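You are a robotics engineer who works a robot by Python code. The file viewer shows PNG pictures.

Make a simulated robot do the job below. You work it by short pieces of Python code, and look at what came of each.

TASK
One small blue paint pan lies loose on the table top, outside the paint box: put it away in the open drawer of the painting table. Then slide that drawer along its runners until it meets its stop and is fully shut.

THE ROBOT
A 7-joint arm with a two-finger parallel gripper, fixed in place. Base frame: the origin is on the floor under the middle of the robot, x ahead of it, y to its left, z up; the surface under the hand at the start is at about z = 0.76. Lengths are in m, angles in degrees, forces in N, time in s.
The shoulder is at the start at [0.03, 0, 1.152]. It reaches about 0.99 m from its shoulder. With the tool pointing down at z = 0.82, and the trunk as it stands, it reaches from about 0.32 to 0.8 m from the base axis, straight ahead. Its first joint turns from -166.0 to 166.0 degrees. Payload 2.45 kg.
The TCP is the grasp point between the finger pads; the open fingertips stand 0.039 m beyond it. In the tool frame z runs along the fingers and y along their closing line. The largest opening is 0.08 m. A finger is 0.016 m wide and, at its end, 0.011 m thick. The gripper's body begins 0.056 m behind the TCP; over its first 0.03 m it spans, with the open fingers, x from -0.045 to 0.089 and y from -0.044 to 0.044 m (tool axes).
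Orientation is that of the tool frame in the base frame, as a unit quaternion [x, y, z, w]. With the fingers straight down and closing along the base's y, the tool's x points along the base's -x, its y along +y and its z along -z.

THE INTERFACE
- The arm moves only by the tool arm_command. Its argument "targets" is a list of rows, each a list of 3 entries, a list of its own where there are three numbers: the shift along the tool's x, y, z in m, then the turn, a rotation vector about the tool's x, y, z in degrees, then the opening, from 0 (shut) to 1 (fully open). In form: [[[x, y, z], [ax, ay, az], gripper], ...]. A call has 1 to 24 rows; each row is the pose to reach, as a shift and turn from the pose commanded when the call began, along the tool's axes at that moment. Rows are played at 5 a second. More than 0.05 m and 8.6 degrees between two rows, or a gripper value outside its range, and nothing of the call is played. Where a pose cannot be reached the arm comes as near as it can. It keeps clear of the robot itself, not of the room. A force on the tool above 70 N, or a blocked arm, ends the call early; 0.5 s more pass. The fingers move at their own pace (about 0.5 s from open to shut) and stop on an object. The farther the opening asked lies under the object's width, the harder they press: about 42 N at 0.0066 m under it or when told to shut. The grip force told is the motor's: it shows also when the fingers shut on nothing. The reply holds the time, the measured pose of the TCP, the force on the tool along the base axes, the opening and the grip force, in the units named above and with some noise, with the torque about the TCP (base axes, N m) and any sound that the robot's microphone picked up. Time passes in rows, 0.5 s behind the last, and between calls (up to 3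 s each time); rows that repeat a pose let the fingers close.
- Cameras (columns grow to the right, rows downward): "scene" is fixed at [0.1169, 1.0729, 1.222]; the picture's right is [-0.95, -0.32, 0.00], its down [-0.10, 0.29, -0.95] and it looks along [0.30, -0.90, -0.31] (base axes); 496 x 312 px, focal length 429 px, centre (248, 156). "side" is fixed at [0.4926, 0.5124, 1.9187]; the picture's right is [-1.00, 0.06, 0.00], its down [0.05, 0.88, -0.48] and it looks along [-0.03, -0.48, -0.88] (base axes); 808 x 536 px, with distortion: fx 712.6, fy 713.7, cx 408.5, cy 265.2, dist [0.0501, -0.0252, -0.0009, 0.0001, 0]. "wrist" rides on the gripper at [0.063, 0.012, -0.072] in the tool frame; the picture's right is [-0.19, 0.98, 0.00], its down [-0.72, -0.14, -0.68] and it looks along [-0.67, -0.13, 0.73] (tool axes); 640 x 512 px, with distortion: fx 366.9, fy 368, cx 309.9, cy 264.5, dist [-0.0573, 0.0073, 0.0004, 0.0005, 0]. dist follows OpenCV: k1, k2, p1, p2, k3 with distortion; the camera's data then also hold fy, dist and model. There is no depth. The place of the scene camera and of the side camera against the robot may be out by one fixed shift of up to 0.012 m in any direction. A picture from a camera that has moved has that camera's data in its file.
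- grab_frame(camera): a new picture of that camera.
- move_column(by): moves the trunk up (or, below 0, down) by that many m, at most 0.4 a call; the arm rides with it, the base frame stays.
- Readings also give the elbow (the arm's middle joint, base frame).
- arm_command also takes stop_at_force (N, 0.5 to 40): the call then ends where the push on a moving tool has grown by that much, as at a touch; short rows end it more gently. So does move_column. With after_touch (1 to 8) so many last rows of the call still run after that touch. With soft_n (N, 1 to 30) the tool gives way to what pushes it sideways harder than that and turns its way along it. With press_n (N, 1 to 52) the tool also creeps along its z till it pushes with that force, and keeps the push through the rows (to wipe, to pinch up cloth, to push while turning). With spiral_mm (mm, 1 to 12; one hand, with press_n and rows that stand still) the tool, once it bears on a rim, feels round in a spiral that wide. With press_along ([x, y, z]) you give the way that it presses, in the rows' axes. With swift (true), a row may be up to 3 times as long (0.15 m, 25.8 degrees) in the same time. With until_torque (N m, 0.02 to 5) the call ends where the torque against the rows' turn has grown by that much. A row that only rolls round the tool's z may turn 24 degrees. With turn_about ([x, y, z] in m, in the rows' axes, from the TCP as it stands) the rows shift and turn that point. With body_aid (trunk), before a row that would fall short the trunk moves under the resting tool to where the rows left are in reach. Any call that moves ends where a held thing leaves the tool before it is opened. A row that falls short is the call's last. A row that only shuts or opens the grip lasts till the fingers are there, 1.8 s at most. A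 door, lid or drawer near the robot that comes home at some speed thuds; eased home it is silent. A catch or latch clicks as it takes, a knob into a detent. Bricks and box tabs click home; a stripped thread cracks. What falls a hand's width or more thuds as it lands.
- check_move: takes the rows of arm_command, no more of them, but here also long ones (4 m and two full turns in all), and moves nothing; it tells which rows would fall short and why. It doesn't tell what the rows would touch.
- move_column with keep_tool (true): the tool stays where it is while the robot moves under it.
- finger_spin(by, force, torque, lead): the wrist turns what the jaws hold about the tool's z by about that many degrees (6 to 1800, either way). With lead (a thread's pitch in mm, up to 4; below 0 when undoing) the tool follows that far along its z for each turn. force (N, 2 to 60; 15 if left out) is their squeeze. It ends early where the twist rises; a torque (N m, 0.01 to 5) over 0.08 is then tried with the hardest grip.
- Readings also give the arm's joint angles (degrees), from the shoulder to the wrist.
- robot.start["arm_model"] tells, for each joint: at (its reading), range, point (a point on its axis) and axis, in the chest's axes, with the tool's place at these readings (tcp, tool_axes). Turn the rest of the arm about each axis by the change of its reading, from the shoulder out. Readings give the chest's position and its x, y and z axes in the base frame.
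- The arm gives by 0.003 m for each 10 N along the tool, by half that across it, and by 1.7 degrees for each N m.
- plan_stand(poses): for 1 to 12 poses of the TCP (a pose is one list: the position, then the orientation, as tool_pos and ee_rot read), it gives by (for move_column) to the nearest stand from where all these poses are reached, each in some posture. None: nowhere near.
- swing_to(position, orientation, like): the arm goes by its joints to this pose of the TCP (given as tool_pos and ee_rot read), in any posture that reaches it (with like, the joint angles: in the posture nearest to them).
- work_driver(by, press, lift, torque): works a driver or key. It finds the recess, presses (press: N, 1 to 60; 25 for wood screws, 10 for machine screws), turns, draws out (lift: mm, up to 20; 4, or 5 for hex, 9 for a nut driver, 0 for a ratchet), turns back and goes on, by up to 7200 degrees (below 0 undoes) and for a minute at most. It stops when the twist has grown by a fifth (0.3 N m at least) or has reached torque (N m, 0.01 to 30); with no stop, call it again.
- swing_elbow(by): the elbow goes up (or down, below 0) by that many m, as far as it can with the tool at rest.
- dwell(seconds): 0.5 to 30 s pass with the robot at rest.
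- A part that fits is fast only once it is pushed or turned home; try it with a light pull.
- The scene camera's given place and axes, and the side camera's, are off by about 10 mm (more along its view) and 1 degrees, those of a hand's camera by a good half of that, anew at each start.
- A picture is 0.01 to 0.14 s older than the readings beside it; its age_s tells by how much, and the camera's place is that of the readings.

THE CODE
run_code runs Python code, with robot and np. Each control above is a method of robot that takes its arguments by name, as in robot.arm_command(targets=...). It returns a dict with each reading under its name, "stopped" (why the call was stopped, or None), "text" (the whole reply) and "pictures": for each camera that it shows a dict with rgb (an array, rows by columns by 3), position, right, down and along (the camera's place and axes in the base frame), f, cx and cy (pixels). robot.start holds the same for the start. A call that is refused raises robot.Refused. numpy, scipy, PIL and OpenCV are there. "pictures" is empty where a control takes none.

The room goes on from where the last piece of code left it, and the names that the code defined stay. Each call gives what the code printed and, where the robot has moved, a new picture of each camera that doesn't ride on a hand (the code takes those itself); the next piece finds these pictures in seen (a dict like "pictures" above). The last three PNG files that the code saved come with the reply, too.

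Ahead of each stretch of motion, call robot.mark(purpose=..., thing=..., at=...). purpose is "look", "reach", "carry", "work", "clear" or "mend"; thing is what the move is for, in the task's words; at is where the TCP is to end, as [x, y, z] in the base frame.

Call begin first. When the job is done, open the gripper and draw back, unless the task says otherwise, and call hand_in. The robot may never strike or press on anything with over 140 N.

Request:
begin()

```text
The code runs in /workdir/runs/start0.
clock: 0.0
tool_pos: [0.5147, -0.2936, 1.0209]
ee_rot: [-0.001, 1.0, 0.0, 0.0]
force: [-0.6, 0.5, 0.1]
ft_torque: [0.0, 0.02, 0.0]
opening: 0.0799
gripper_force: 0.1
joint angles: [37.6, 36.1, 8.6, 98.5, -7.1, 46.0, -25.7]
elbow: [0.248, -0.1609, 1.4543]
trunk travel left (down, up): [-0.18, 0.36]
chest position: [0.0009, -0.0011, 1.1512]
chest axes: [[1.0, 0.0002, -0.0003], [-0.0002, 1.0, 0.0001], [0.0003, -0.0001, 1.0]]
at 0 s; pictures: scene, side
```

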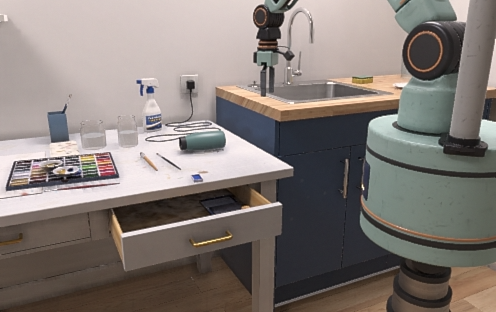

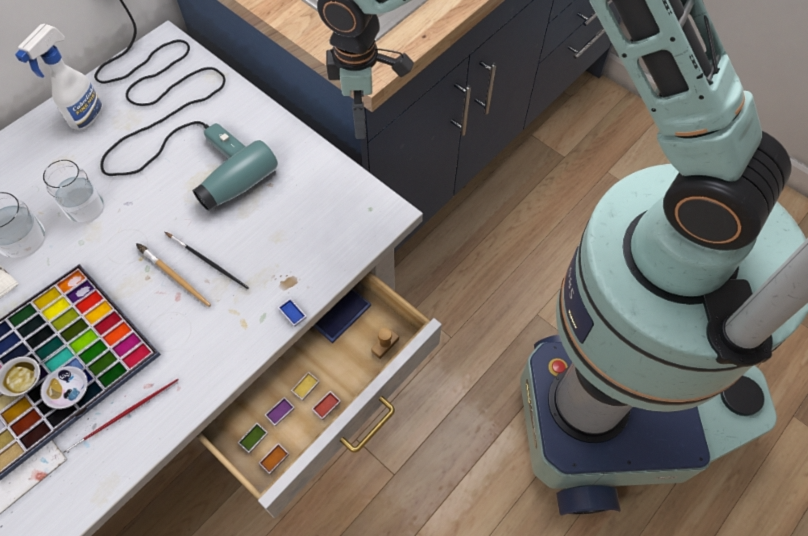

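```python
import numpy as np, cv2
from PIL import Image
print(robot.start.keys())
print(robot.start['arm_model'])
for k,v in robot.start['pictures'].items():
    print(k,{a:b for a,b in v.items() if a!='rgb'})
w=robot.grab_frame(camera='wrist')
print(w['text'])
print({a:b for a,b in w['pictures']['wrist'].items() if a!='rgb'})
Image.fromarray(w['pictures']['wrist']['rgb']).save('w0.png')
P=robot.start['pictures']
def crop(p,x0,y0,x1,y1,s,name):
    im=p['rgb'][y0:y1,x0:x1]
    im=cv2.resize(im,None,fx=s,fy=s,interpolation=cv2.INTER_CUBIC)
    Image.fromarray(im).save(name)
crop(P['side'],180,240,460,536,4,'a.png')
crop(P['scene'],90,140,310,290,5,'b.png')
```

```text
dict_keys(['stopped', 'text', 'clock', 'tool_pos', 'ee_rot', 'force', 'ft_torque', 'opening', 'gripper_force', 'joint angles', 'elbow', 'trunk travel left (down, up)', 'chest position', 'chest axes', 'pictures', 'arm_model'])
{'at': [37.56, 36.09, 8.64, 98.46, -7.06, 45.99, -25.67], 'range': [[-164.0, 164.0], [-84.0, 118.0], [-147.0, 147.0], [2.0, 147.0], [-164.0, 164.0], [-115.0, 115.0], [-172.0, 172.0]], 'point': [[0.0297, 0.0001, -0.1728], [0.0296, 0.0001, 0.0003], [0.0864, -0.0436, 0.0987], [0.2476, -0.1601, 0.3051], [0.3477, -0.2136, 0.2501], [0.5129, -0.2928, 0.0733], [0.5129, -0.2928, 0.0033]], 'axis': [[0.0003, -0.0001, -1.0], [0.6096, 0.7927, 0.0001], [0.4666, -0.359, 0.8083], [0.5065, 0.8577, 0.0885], [0.6485, -0.3113, -0.6946], [0.4329, 0.9015, 0.0001], [0.0002, 0.0, -1.0]], 'slides': [False, False, False, False, False, False, False], 'tcp': [0.5129, -0.2928, -0.1304], 'tool_axes': [[-1.0, -0.0004, -0.0002], [-0.0004, 1.0, 0.0], [0.0002, 0.0, -1.0]]}
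scene {'position': array([0.1169, 1.0729, 1.222 ]), 'right': array([-0.9486, -0.3165,  0.    ]), 'down': array([-0.097 ,  0.2908, -0.9519]), 'along': array([ 0.3012, -0.9029, -0.3065]), 'f': 428.6, 'cx': 248.0, 'cy': 156.0, 'age_s': 0.088}
wrist {'position': array([ 0.4492, -0.2792,  1.0924]), 'right': array([ 1.919e-01,  9.814e-01, -6.000e-04]), 'down': array([ 0.7182, -0.14  ,  0.6817]), 'along': array([ 0.6688, -0.1312, -0.7317]), 'f': 366.9, 'cx': 309.9, 'cy': 264.5, 'fy': 368.0, 'dist': array([-0.0573,  0.0073,  0.0004,  0.0005,  0.    ]), 'model': 'radial', 'age_s': 0.034}
side {'position': array([0.4926, 0.5124, 1.9187]), 'right': array([-0.9981,  0.0614,  0.    ]), 'down': array([ 0.0538,  0.8754, -0.4803]), 'along': array([-0.0295, -0.4794, -0.8771]), 'f': 712.6, 'cx': 408.5, 'cy': 265.2, 'fy': 713.7, 'dist': array([ 0.0501, -0.0252, -0.0009,  0.0001,  0.    ]), 'model': 'radial', 'age_s': 0.055}
taken
{'position': array([ 0.4492, -0.2792,  1.0924]), 'right': array([ 1.919e-01,  9.814e-01, -6.000e-04]), 'down': array([ 0.7182, -0.14  ,  0.6817]), 'along': array([ 0.6688, -0.1312, -0.7317]), 'f': 366.9, 'cx': 309.9, 'cy': 264.5, 'fy': 368.0, 'dist': array([-0.0573,  0.0073,  0.0004,  0.0005,  0.    ]), 'model': 'radial', 'age_s': 0.034}
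at 0 s; pictures: w0.png, a.png, b.png
```

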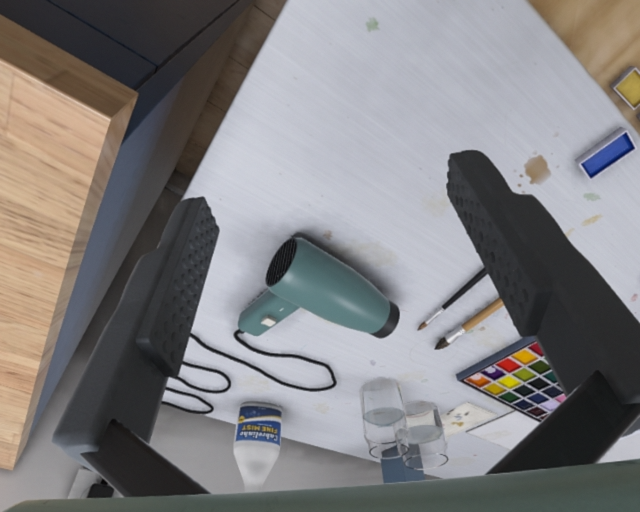

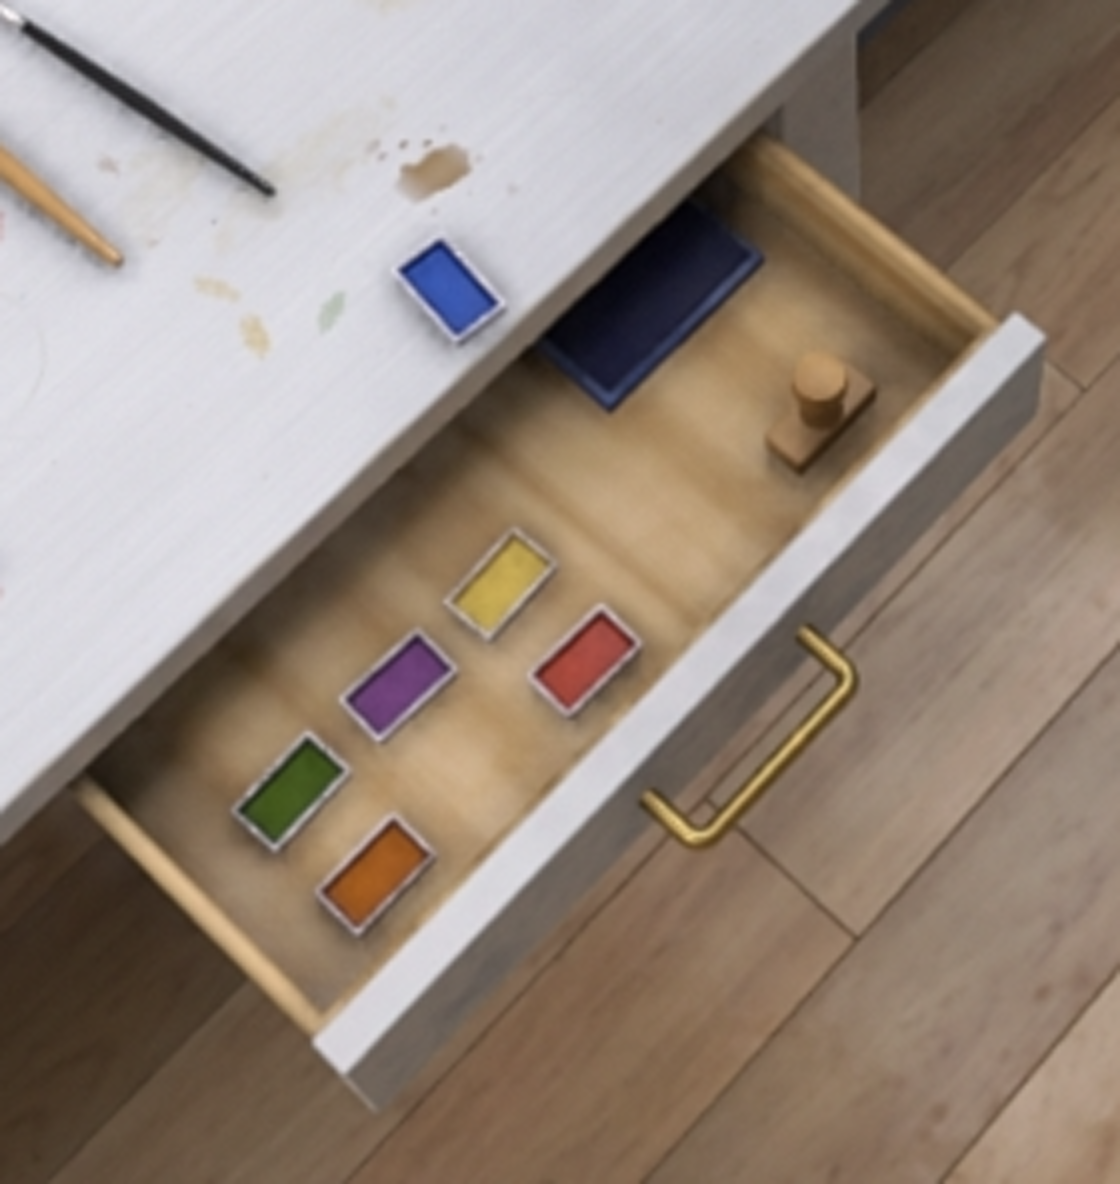

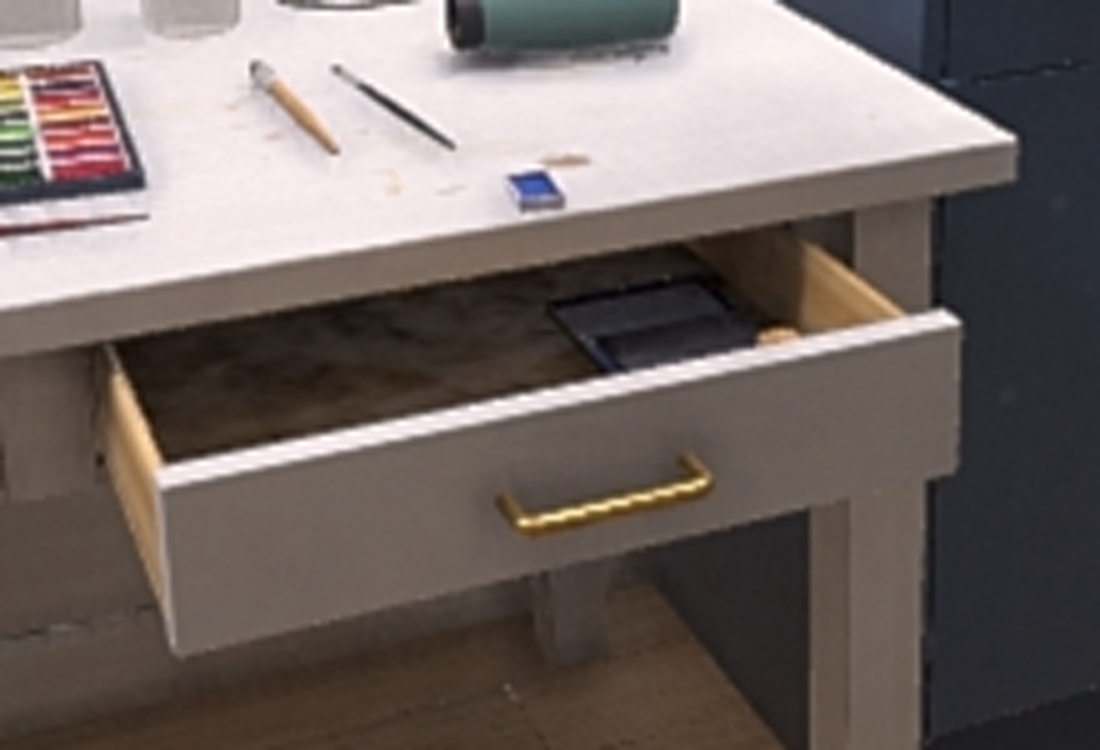

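```python
from scipy.spatial.transform import Rotation as R
W0=w['pictures']['wrist']
def ray(p,uv):
    K=np.array([[p['f'],0,p['cx']],[0,p.get('fy',p['f']),p['cy']],[0,0,1.]])
    d=np.array(p.get('dist',np.zeros(5)),float)
    n=cv2.undistortPoints(np.array([[uv]],float),K,d)[0,0]
    v=n[0]*np.array(p['right'])+n[1]*np.array(p['down'])+np.array(p['along'])
    return np.array(p['position']),v/np.linalg.norm(v)
def onz(p,uv,z):
    o,v=ray(p,uv); return o+v*(z-o[2])/v[2]
def proj(p,X):
    K=np.array([[p['f'],0,p['cx']],[0,p.get('fy',p['f']),p['cy']],[0,0,1.]])
    d=np.array(p.get('dist',np.zeros(5)),float)
    X=np.atleast_2d(X)-p['position']
    c=X@np.array([p['right'],p['down'],p['along']]).T
    return cv2.projectPoints(c,np.zeros(3),np.zeros(3),K,d)[0][:,0]
def tri(*obs):
    A=np.zeros((3,3));b=np.zeros(3);rs=[]
    for p,uv in obs:
        o,v=ray(p,uv);M=np.eye(3)-np.outer(v,v);A+=M;b+=M@o;rs.append((o,M))
    X=np.linalg.solve(A,b)
    return X,[round(float(np.linalg.norm(M@(X-o))),4) for o,M in rs]
np.set_printoptions(precision=4,suppress=True)
S=P['side'];C=P['scene']
sa=lambda x,y:(180+(x+.5)/4-.5,240+(y+.5)/4-.5)
sb=lambda x,y:(90+(x+.5)/5-.5,140+(y+.5)/5-.5)
print('pan',tri((S,sa(449,289)),(C,sb(534,184))),tri((S,sa(449,289)),(C,sb(534,184)),(W0,(608,155))))
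print('table corner',tri((S,(422.5,213)),(C,sb(1016,140))))
print('front top L outer',tri((S,sa(345,1074)),(C,sb(163,490))))
print('front top R outer',tri((S,sa(1045,338)),(C,sb(961,320))))
print('front bottom L',tri((S,sa(377,1110)),(C,sb(178,657))))
print('handle L',tri((S,sa(697,840)),(C,sb(524,525))))
print('handle R',tri((S,sa(850,678)),(C,sb(706,483))))
print('handle root L',tri((S,sa(648,797)),(C,sb(503,499))))
print('handle root R',tri((S,sa(803,633)),(C,sb(686,459))))
print('stain',tri((S,sa(436,171)),(C,sb(567,160)),(W0,(537,169))))
print('brush tip',tri((S,sa(273,192)),(C,sb(455,148))))
print('stamp top',tri((S,sa(820,376)),(C,sb(777,335))))
for z in (.75,.76,.77):
    print(z,onz(S,sa(436,171),z),onz(W0,(537,169),z),onz(C,sb(567,160),z))
crop(W0,500,40,640,240,6,'a.png')
crop(S,265,285,325,340,16,'b.png')
crop(C,0,100,310,312,4,'c.png')
```

```text
pan (array([ 0.6622, -0.0424,  0.7592]), [0.0062, 0.0062]) (array([ 0.6572, -0.0306,  0.7697]), [0.0091, 0.0084, 0.0047])
table corner (array([ 0.4098, -0.2467,  0.7463]), [0.0095, 0.0095])
front top L outer (array([0.7076, 0.2836, 0.7108]), [0.003, 0.003])
front top R outer (array([ 0.3907, -0.0231,  0.7139]), [0.01, 0.01])
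front bottom L (array([0.7104, 0.2814, 0.615 ]), [0.0031, 0.0031])
handle L (array([0.5641, 0.1858, 0.6643]), [0.0051, 0.0051])
handle R (array([0.4917, 0.1171, 0.6652]), [0.0071, 0.0071])
handle root L (array([0.5854, 0.166 , 0.6653]), [0.0049, 0.0049])
handle root R (array([0.5119, 0.0948, 0.6649]), [0.0072, 0.0072])
stain (array([ 0.665 , -0.0936,  0.7626]), [0.0093, 0.0093, 0.0047])
brush tip (array([ 0.7442, -0.0983,  0.7546]), [0.0058, 0.0058])
stamp top (array([ 0.4981, -0.0194,  0.6914]), [0.0072, 0.0072])
0.75 [ 0.676  -0.1039  0.75  ] [ 0.6738 -0.081   0.75  ] [ 0.6665 -0.1157  0.75  ]
0.76 [ 0.6745 -0.0987  0.76  ] [ 0.6672 -0.0868  0.76  ] [ 0.6549 -0.0905  0.76  ]
0.77 [ 0.6729 -0.0934  0.77  ] [ 0.6607 -0.0926  0.77  ] [ 0.6433 -0.0653  0.77  ]
at 0 s; pictures: a.png, b.png, c.png
```

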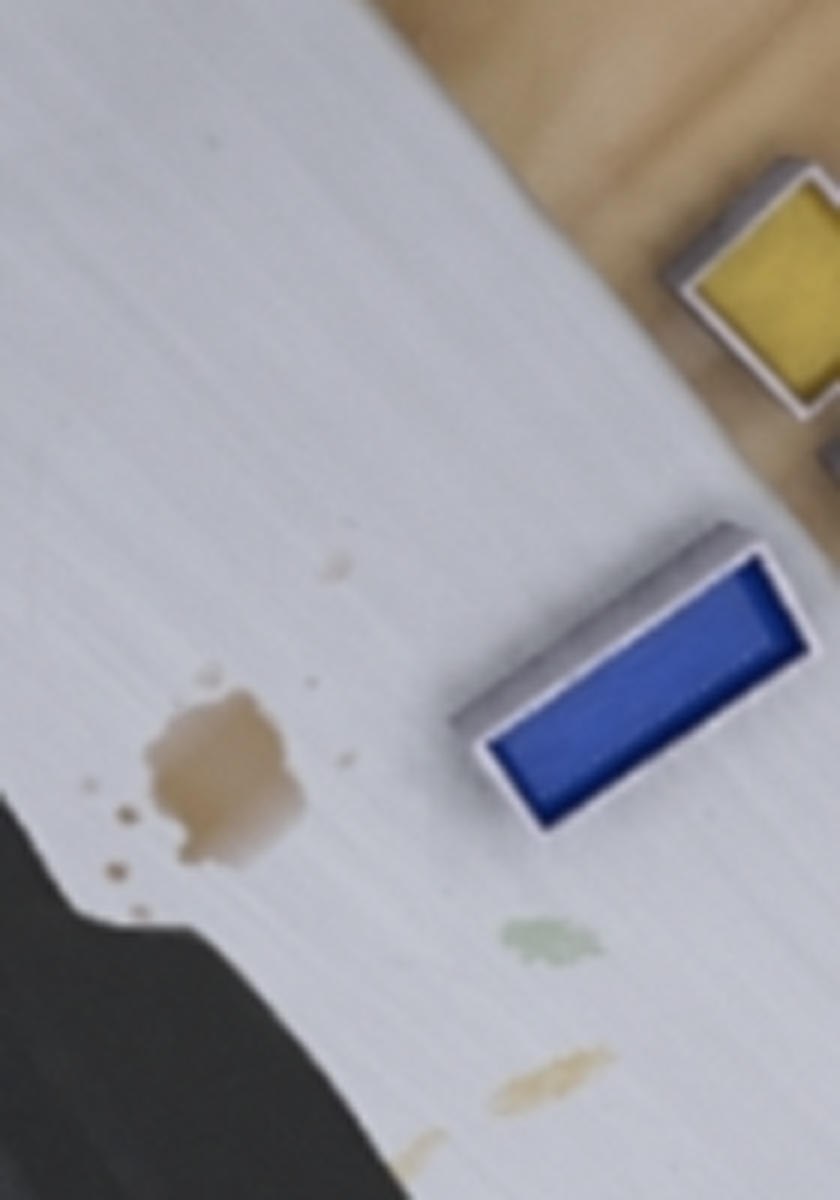

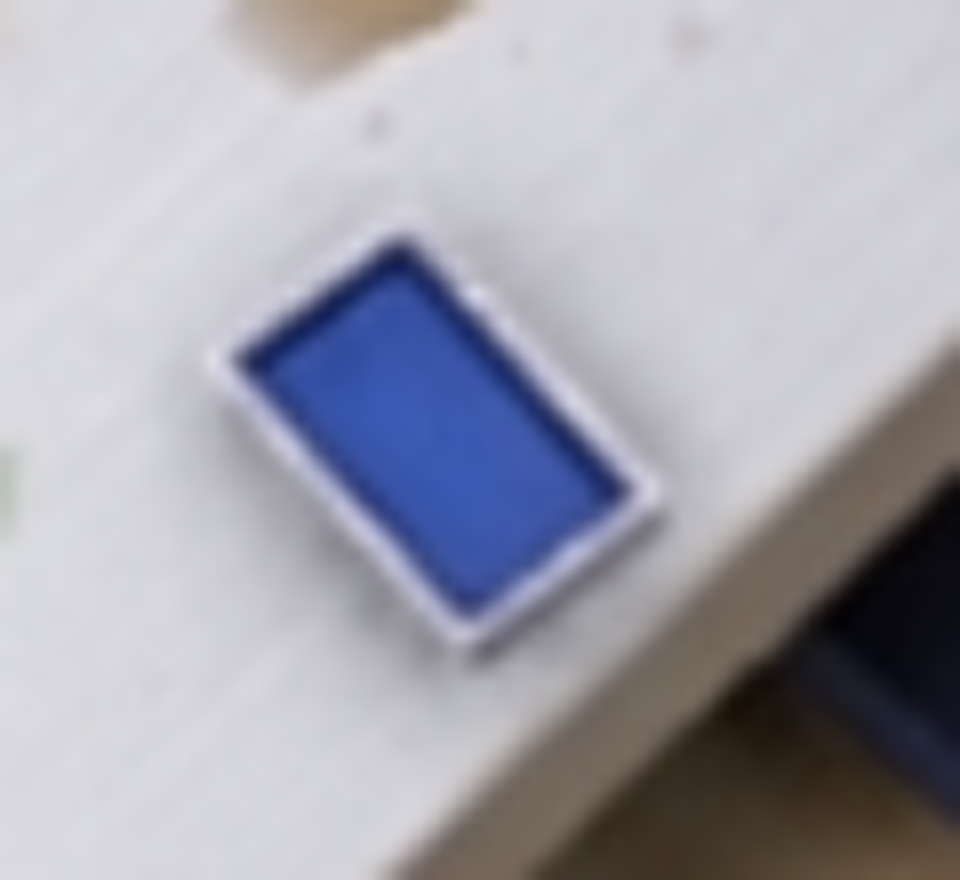

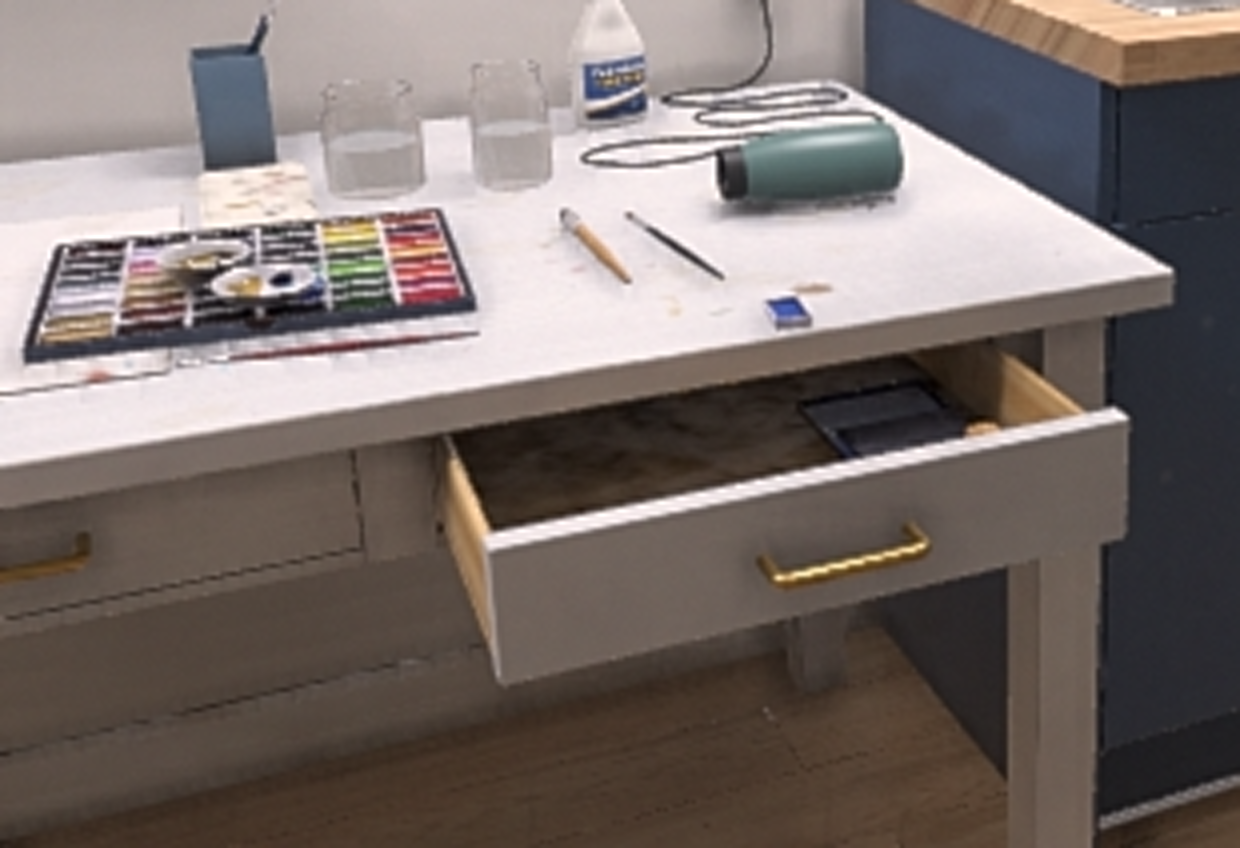

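```python
def cc(x0,y0,s): return lambda x,y:(x0+(x+.5)/s-.5,y0+(y+.5)/s-.5)
f1=cc(265,285,16); f2=cc(500,40,6)
pS=[f1(*q) for q in [(402,205),(668,492),(466,650),(205,362)]]
pW=[f2(*q) for q in [(470,745),(762,538),(823,652),(545,843)]]
for z in (.765,.775):
  for p,pts in ((S,pS),(W0,pW)):
    Q=np.array([onz(p,q,z) for q in pts]); 
    e=np.roll(Q,-1,0)-Q
    print(z,Q.mean(0),np.linalg.norm(e,axis=1),np.degrees(np.arctan2(e[:,1],e[:,0])))
E=[onz(S,q,.76) for q in [(422.5,213),sa(0,812),sa(850,0)]]
print(E,np.degrees(np.arctan2(*(E[1]-E[0])[[1,0]])))
E=[onz(W0,q,.76) for q in [(526,0),f2(360,0),f2(838,565)]]
print(E,np.degrees(np.arctan2(*(E[2]-E[0])[[1,0]])))
E=[onz(W0,q,.76) for q in [(287,0),(185,193)]]
print(E,np.degrees(np.arctan2(*(E[1]-E[0])[[1,0]])))
def Rdown(yaw,tilt=0):
    # tool y at 90+yaw degrees; tilt leans the fingers toward the heading yaw
    return R.from_euler('z',yaw,degrees=True)*R.from_euler('y',-tilt,degrees=True)*R.from_quat([0,1,0,0])
print(Rdown(-46,45).as_matrix())
poses=[[.66,-.035,.80,*Rdown(-54).as_quat()],[.58,.02,.665,*Rdown(-46).as_quat()],[.50,.18,.69,*Rdown(-46,45).as_quat()],[.65,.02,.69,*Rdown(-46,45).as_quat()]]
print(robot.plan_stand(poses=[[float(x) for x in p] for p in poses]))
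crop(C,235,0,315,110,8,'a.png')
crop(S,300,0,430,150,6,'b.png')
```

```text
0.765 [ 0.6671 -0.0379  0.765 ] [0.0479 0.0283 0.0473 0.0282] [ 128.8629   38.8658  -51.2788 -139.8228]
0.765 [ 0.6611 -0.0216  0.765 ] [0.0478 0.0284 0.0467 0.0289] [ 128.969    38.2867  -50.4566 -139.6073]
0.775 [ 0.6656 -0.0332  0.775 ] [0.0475 0.028  0.0469 0.0279] [ 128.8629   38.8658  -51.2788 -139.8228]
0.775 [ 0.6546 -0.0294  0.775 ] [0.0463 0.0276 0.0453 0.028 ] [ 128.969    38.2867  -50.4566 -139.6073]
[array([ 0.4196, -0.2337,  0.76  ]), array([0.8442, 0.1834, 0.76  ]), array([ 0.4812, -0.1778,  0.76  ])] 44.49165567295553
[array([ 0.5145, -0.1243,  0.76  ]), array([ 0.5473, -0.092 ,  0.76  ]), array([0.6447, 0.0065, 0.76  ])] 45.10606756459397
[array([ 0.4825, -0.3036,  0.76  ]), array([ 0.6267, -0.4486,  0.76  ])] -45.17167213304763
[[-0.4912  0.7193  0.4912]
 [ 0.5087  0.6947 -0.5087]
 [-0.7071  0.     -0.7071]]
{'stopped': None, 'text': 'by: -0.1', 'by': -0.1, 'pictures': {}}
at 0 s; pictures: scene, side, a.png, b.png
```

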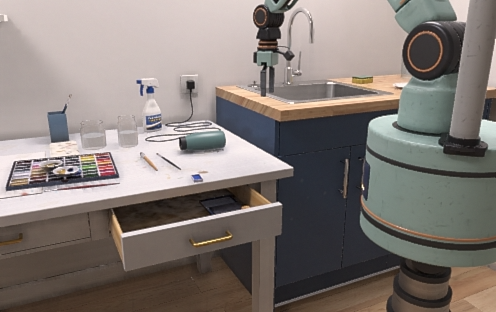

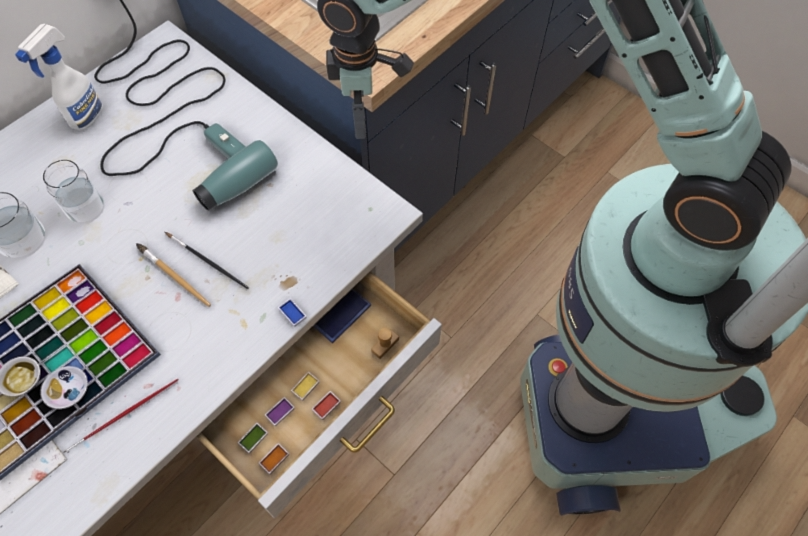

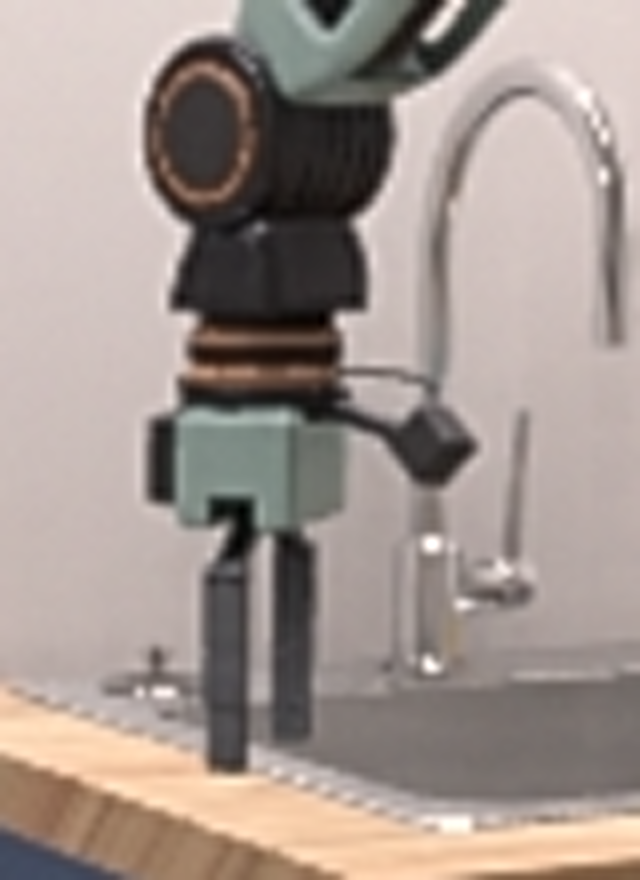

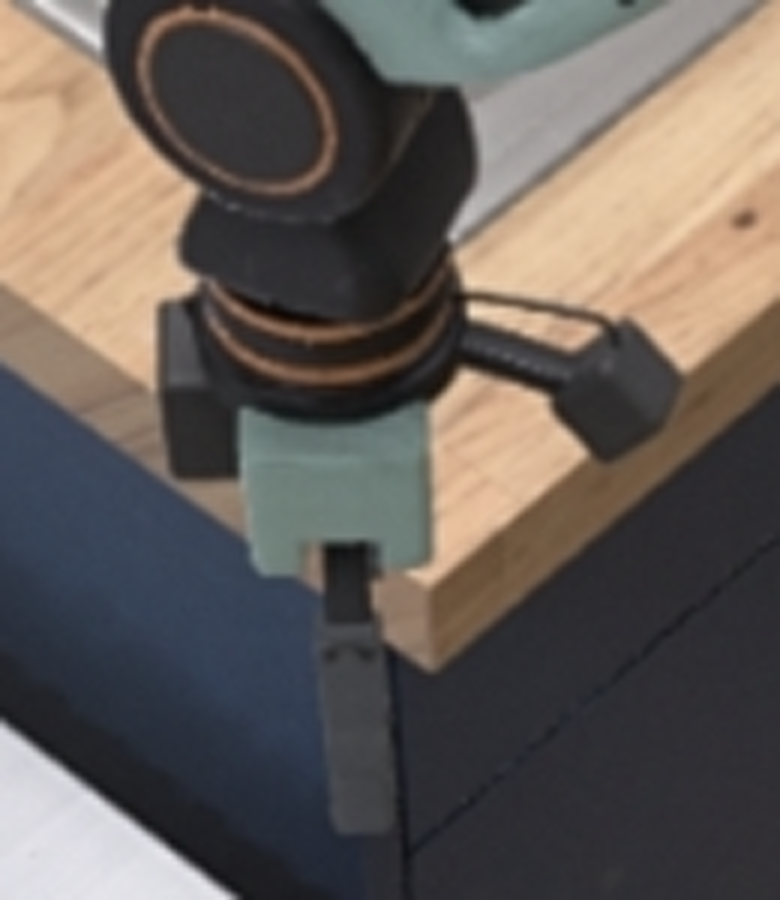

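```python
from scipy.spatial.transform import Slerp
from scipy.interpolate import CubicSpline
cmd={'p':np.array(robot.start['tool_pos'],float),'R':R.from_quat(robot.start['ee_rot']),'g':1.0}
def rows_of(path):
    out=[]
    for p,Rr,g in path:
        d=cmd['R'].inv().apply(np.array(p)-cmd['p']); rv=(cmd['R'].inv()*Rr).as_rotvec(degrees=True)
        out.append([[float(x) for x in d],[float(x) for x in rv],float(g)])
    return out
def ease(n):
    t=np.arange(1,n+1)/n
    return 0.5-0.5*np.cos(np.pi*t)
def line(p,Rr,g,n,start=None,e=True):
    p0,R0,g0=start if start is not None else (cmd['p'],cmd['R'],cmd['g'])
    sl=Slerp([0,1],R.concatenate([R0,Rr]))
    ss=ease(n) if e else np.arange(1,n+1)/n
    return [(p0+(np.array(p)-p0)*s,sl(min(s,1)),g0+(g-g0)*s) for s in ss]
def play(path,**kw):
    r=robot.arm_command(targets=rows_of(path),**kw)
    print(r['text'])
    if r['stopped']:
        cmd['p']=np.array(r['tool_pos']);cmd['R']=R.from_quat(r['ee_rot']);cmd['g']=path[-1][2]
    else:
        cmd['p'],cmd['R'],cmd['g']=np.array(path[-1][0]),path[-1][1],path[-1][2]
    return r
for nm,p,Rr in [('pan',[.657,-.03,.80],Rdown(-51)),('dr',[.575,.04,.665],Rdown(-45)),('dr90',[.575,.04,.665],Rdown(45)),('h0',[.50,.18,.69],Rdown(-45,45)),('h1',[.65,.02,.69],Rdown(-45,45)),('h0 30',[.50,.18,.69],Rdown(-45,30)),('h1 30',[.65,.02,.69],Rdown(-45,30))]:
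    print(nm,robot.check_move(targets=rows_of([(p,Rr,1)]))['text'], robot.plan_stand(poses=[[*p,*map(float,Rr.as_quat())]])['text'])
U=np.array([np.cos(np.radians(44.7)),np.sin(np.radians(44.7)),0]); N=np.array([U[1],-U[0],0])
def un(X): return np.array([X@U,X@N,X[2]])
print('edge',un(onz(S,sa(0,812),.76)),un(onz(S,sa(850,0),.76)),un(onz(W0,f2(360,0),.76)))
for nm,q,z in [('front inner L',sa(315,1042),.72),('front inner R',sa(1017,313),.72),('outer L',sa(345,1074),.72),('outer R',sa(1045,338),.72),('yellow',sa(501,584),.645),('yellow end',sa(536,546),.645),('red',sa(585,660),.645),('red end',sa(621,624),.645),('purple',sa(399,685),.645),('ink corner',sa(610,408),.64),('stamp',sa(783,455),.64),('hL',sa(697,840),.672),('hR',sa(850,678),.672)]:
    print(nm,onz(S,q,z),un(onz(S,q,z)))
```

```text
pan every row is in reach by: -0.1
dr every row is in reach by: 0.0
dr90 every row is in reach by: 0.0
h0 every row is in reach by: 0.0
h1 every row is in reach by: 0.0
h0 30 every row is in reach by: 0.0
h1 30 every row is in reach by: 0.0
edge [0.7291 0.4635 0.76  ] [0.217  0.4648 0.76  ] [0.3243 0.4504 0.76  ]
front inner L [0.721  0.2739 0.72  ] [0.7051 0.3125 0.72  ]
front inner R [ 0.4124 -0.0296  0.72  ] [0.2723 0.3111 0.72  ]
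outer L [0.7084 0.287  0.72  ] [0.7055 0.2943 0.72  ]
outer R [ 0.4006 -0.0163  0.72  ] [0.2732 0.2933 0.72  ]
yellow [0.658  0.0592 0.645 ] [0.5093 0.4208 0.645 ]
yellow end [0.6418 0.0417 0.645 ] [0.4855 0.4219 0.645 ]
red [0.6192 0.098  0.645 ] [0.5091 0.3659 0.645 ]
red end [0.6025 0.082  0.645 ] [0.4859 0.3655 0.645 ]
purple [0.7039 0.1043 0.645 ] [0.5737 0.421  0.645 ]
ink corner [ 0.6071 -0.0279  0.64  ] [0.4119 0.4468 0.64  ]
stamp [0.5247 0.0015 0.64  ] [0.374 0.368 0.64 ]
hL [0.5681 0.1904 0.672 ] [0.5378 0.2643 0.672 ]
hR [0.498  0.1225 0.672 ] [0.4402 0.2632 0.672 ]
at 0 s; pictures: scene, side
```

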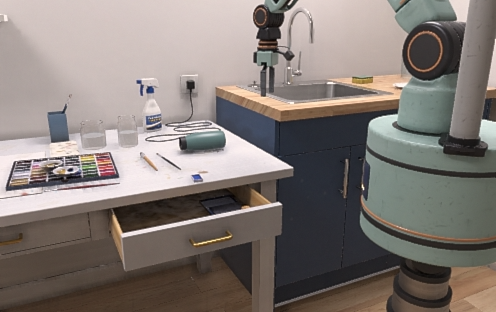

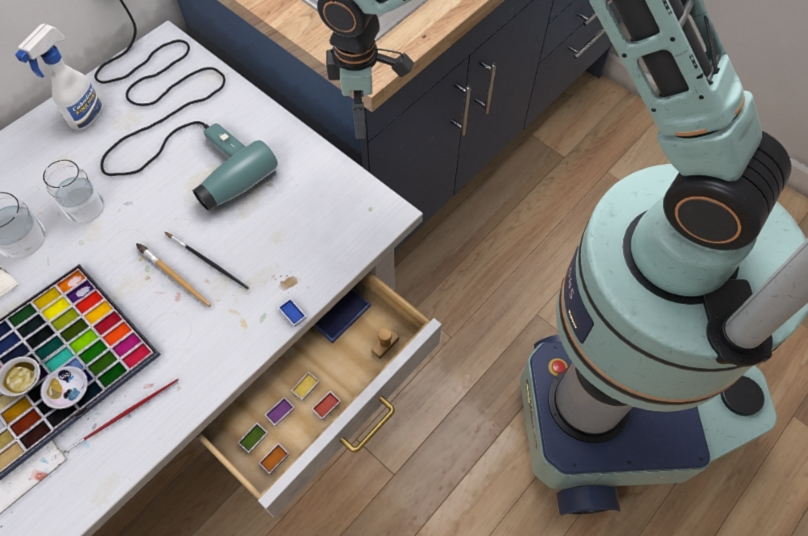

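```python
robot.mark(purpose='reach',thing='blue paint pan',at=[0.656,-0.03,0.805])
r=play(line([0.656,-0.03,0.875],Rdown(-51),0.65,15))
W1=robot.grab_frame(camera='wrist')['pictures']['wrist']
Image.fromarray(cv2.resize(W1['rgb'],None,fx=2,fy=2,interpolation=cv2.INTER_CUBIC)).save('w1.png')
print({a:b for a,b in W1.items() if a!='rgb'})
r1=r
```

```text
clock: 3.6
tool_pos: [0.6551, -0.029, 0.8759]
ee_rot: [0.431, 0.903, -0.001, -0.001]
force: [-0.1, -0.5, 0.1]
ft_torque: [0.02, 0.0, -0.04]
opening: 0.0521
gripper_force: 0.2
joint angles: [-1.0, 56.4, -5.6, 84.6, 7.3, 39.5, 43.3]
elbow: [0.3879, 0.0023, 1.3453]
joints allow a turn about the tool's z of: [160.0, -260.0]
trunk travel left (down, up): [-0.18, 0.36]
chest position: [0.0009, -0.001, 1.1512]
chest axes: [[1.0, 0.0002, -0.0003], [-0.0002, 1.0, 0.0], [0.0003, 0.0, 1.0]]
{'position': array([0.6251, 0.0299, 0.9469]), 'right': array([ 0.8842,  0.4672, -0.0006]), 'down': array([ 0.3425, -0.6472,  0.681 ]), 'along': array([ 0.3178, -0.6023, -0.7322]), 'f': 366.9, 'cx': 309.9, 'cy': 264.5, 'fy': 368.0, 'dist': array([-0.0573,  0.0073,  0.0004,  0.0005,  0.    ]), 'model': 'radial', 'age_s': 0.026}
at 4 s; pictures: scene, side, w1.png
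```

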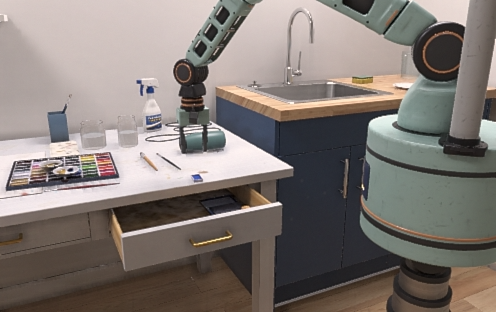

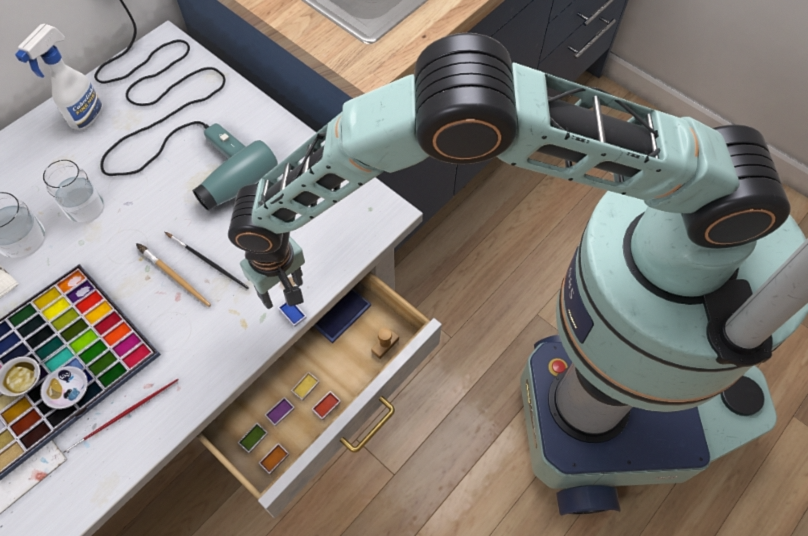

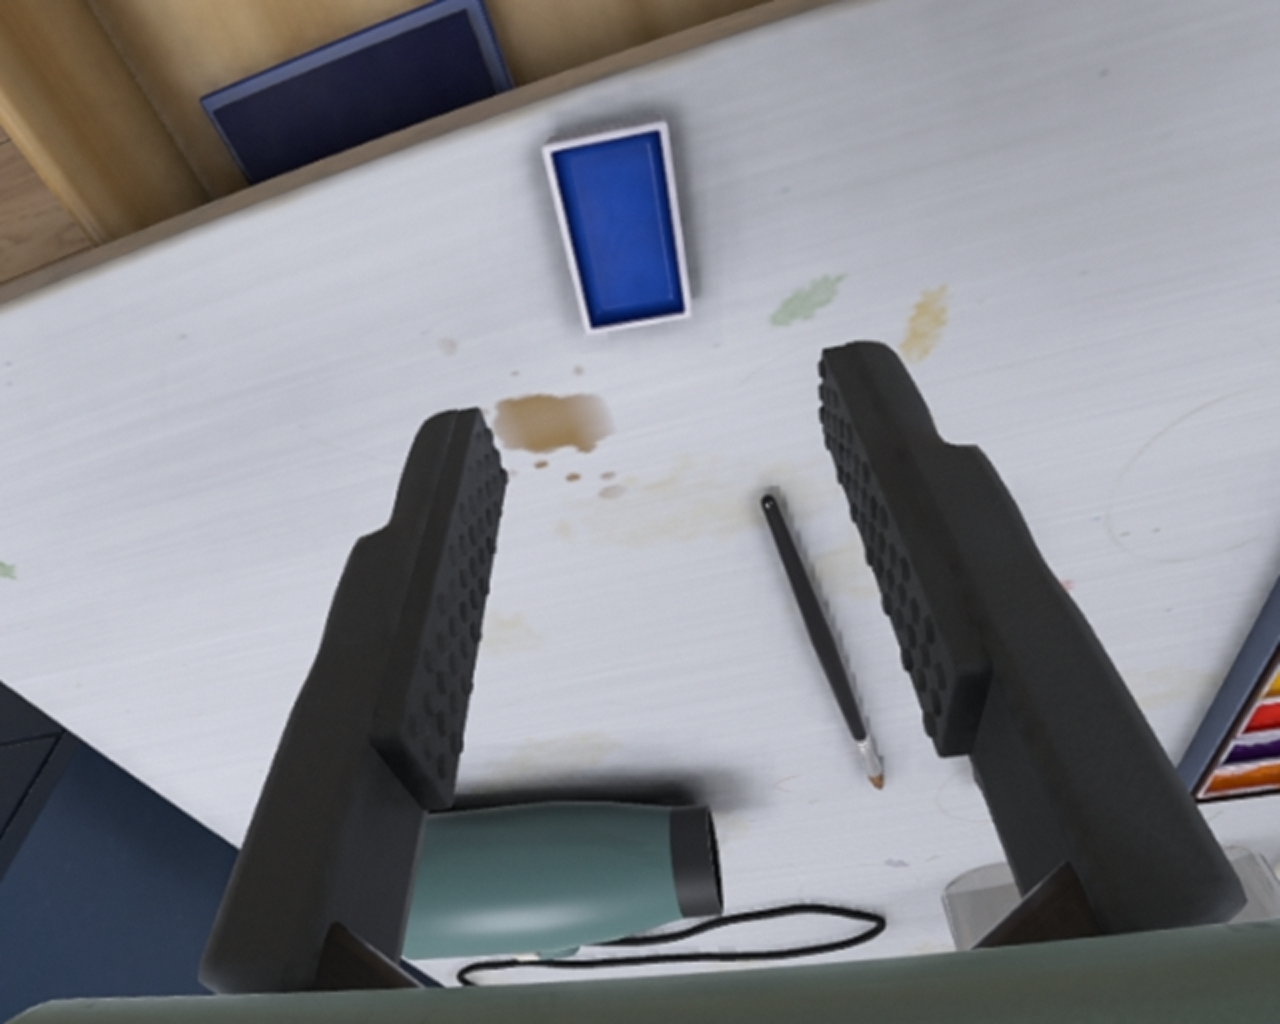

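```python
S1=seen['side'];C1=seen['scene']
f3=cc(0,0,2)
pW1=[f3(*q) for q in [(587,335),(542,146),(667,121),(692,316)]]
Q=[]
for a,b in zip(pW,pW1):
    X,e=tri((W0,a),(W1,b));Q.append(X);print(X,e)
print('table')
for a,b in [((127,815),(541,465)),((117,872),(573,477)),((345,760),(578,371)),((338,568),(448,346)),((311,683),(515,373)),((550,940),(808,300)),((552,1080),(925,322))]:
    print(tri((W0,f2(*a)),(W1,f3(*b))))
for z in (.765,.77,.775):
    Q=np.array([onz(W1,q,z) for q in pW1]); e=np.roll(Q,-1,0)-Q
    print(z,Q.mean(0),np.linalg.norm(e,axis=1),np.degrees(np.arctan2(e[:,1],e[:,0])))
def intool(p,r,uv,x=None,y=None):
    o,v=ray(p,uv);Rr=R.from_quat(r['ee_rot']);o=Rr.inv().apply(o-r['tool_pos']);v=Rr.inv().apply(v)
    return o+v*((x-o[0])/v[0] if x is not None else (y-o[1])/v[1])
print('tips open',intool(W0,robot.start,(203,197),x=.007),intool(W0,robot.start,(450,154),x=.007))
print('tips 52',intool(W1,r1,f3(478,408),x=.007),intool(W1,r1,f3(823,350),x=.007))
print('pad root open',intool(W0,robot.start,(135,341),x=.008),intool(W0,robot.start,(551,293),x=.008))
print('pad root 52',intool(W1,r1,f3(372,741),x=.008),intool(W1,r1,f3(990,672),x=.008))
print('edge',[un(onz(W1,f3(*q),.76)) for q in [(0,306),(500,115),(840,0)]])
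crop(C1,165,100,235,200,10,'a.png')
```

```text
[ 0.6599 -0.0555  0.7738] [0.0006, 0.0006]
[ 0.6309 -0.019   0.7733] [0.0006, 0.0006]
[ 0.6527 -0.0018  0.7733] [0.0006, 0.0006]
[ 0.6808 -0.0378  0.7747] [0.0007, 0.0007]
table
(array([ 0.6683, -0.1056,  0.7664]), [0.0006, 0.0006])
(array([ 0.6793, -0.1053,  0.7665]), [0.0004, 0.0004])
(array([ 0.6642, -0.0705,  0.766 ]), [0.0005, 0.0005])
(array([ 0.6291, -0.08  ,  0.766 ]), [0.0006, 0.0006])
(array([ 0.6488, -0.0795,  0.7658]), [0.0005, 0.0005])
(array([ 0.7088, -0.0233,  0.765 ]), [0.0005, 0.0005])
(array([ 0.741 , -0.0132,  0.7654]), [0.0, 0.0])
0.765 [ 0.6583 -0.0319  0.765 ] [0.049  0.0291 0.0486 0.0288] [ 128.4224   38.3062  -51.8855 -140.8884]
0.77 [ 0.6574 -0.0302  0.77  ] [0.0477 0.0283 0.0473 0.028 ] [ 128.4224   38.3062  -51.8855 -140.8884]
0.775 [ 0.6565 -0.0285  0.775 ] [0.0464 0.0275 0.046  0.0272] [ 128.4224   38.3062  -51.8855 -140.8884]
tips open [ 0.007  -0.0336  0.0332] [0.007  0.0468 0.0331]
tips 52 [ 0.007  -0.02    0.0243] [0.007  0.0324 0.0241]
pad root open [ 0.008  -0.0359 -0.025 ] [ 0.008   0.0492 -0.026 ]
pad root 52 [ 0.008  -0.0219 -0.0336] [ 0.008   0.035  -0.0337]
edge [array([0.2725, 0.4522, 0.76  ]), array([0.426 , 0.4517, 0.76  ]), array([0.504 , 0.4514, 0.76  ])]
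at 4 s; pictures: a.png
```

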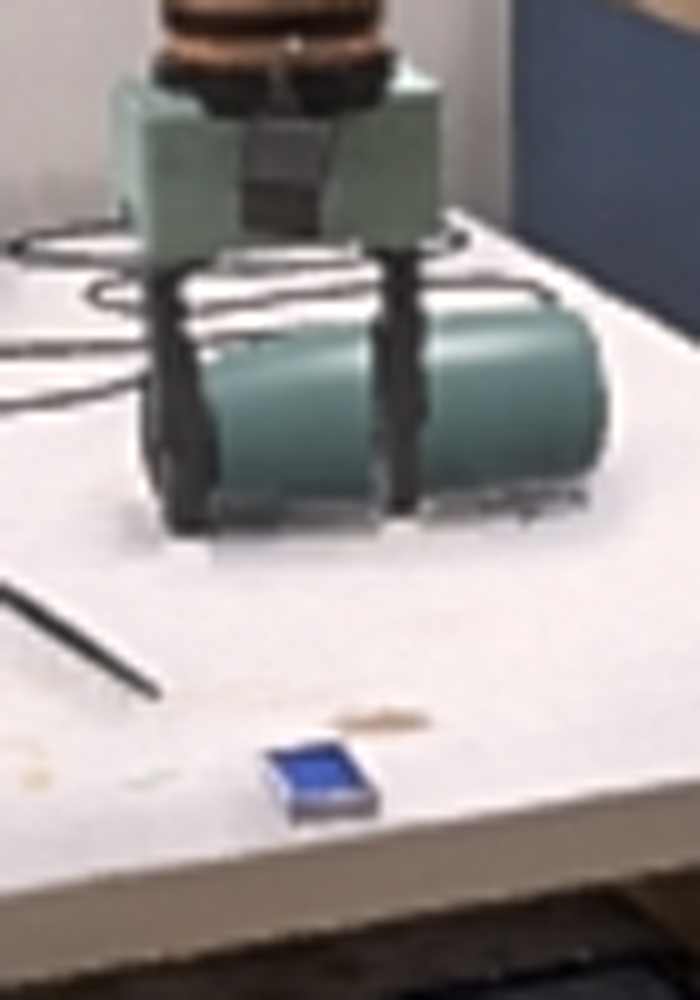

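```python
for a,b in [((112,420),(210,493)),((597,370),(490,471)),((80,455),(125,496)),((620,410),(598,462))]:
    A=intool(W0,robot.start,a,x=.005);B=intool(W0,robot.start,b,x=.005);print(A,B,(B-A)[2]/(B-A)[1])
def tile(items,name,s=8,h=40):
    ims=[]
    for p,(u,v) in items:
        im=cv2.copyMakeBorder(p['rgb'],h,h,h,h,cv2.BORDER_CONSTANT)[v:v+2*h,u:u+2*h]
        im=(255*(im/255.)**0.6).astype(np.uint8)
        ims.append(cv2.resize(im,None,fx=s,fy=s,interpolation=cv2.INTER_CUBIC))
    rows=[np.hstack(ims[i:i+2]) for i in range(0,len(ims),2)]
    Image.fromarray(np.vstack(rows)).save(name)
tile([(W0,(200,220)),(W0,(465,175)),(W1,(230,225)),(W1,(425,195))],'a.png')
tile([(W0,(160,355)),(W0,(535,315)),(W1,(205,385)),(W1,(480,355))],'b.png')
```

```text
[ 0.005  -0.0366 -0.0413] [ 0.005  -0.0135 -0.0547] -0.5809480676705083
[ 0.005   0.0507 -0.0407] [ 0.005   0.029  -0.0542] 0.6197100276950139
[ 0.005  -0.0407 -0.0477] [ 0.005  -0.0286 -0.0548] -0.5822497250165248
[ 0.005   0.0506 -0.0476] [ 0.005   0.0438 -0.0544] 1.0089484051154336
at 4 s; pictures: a.png, b.png
```

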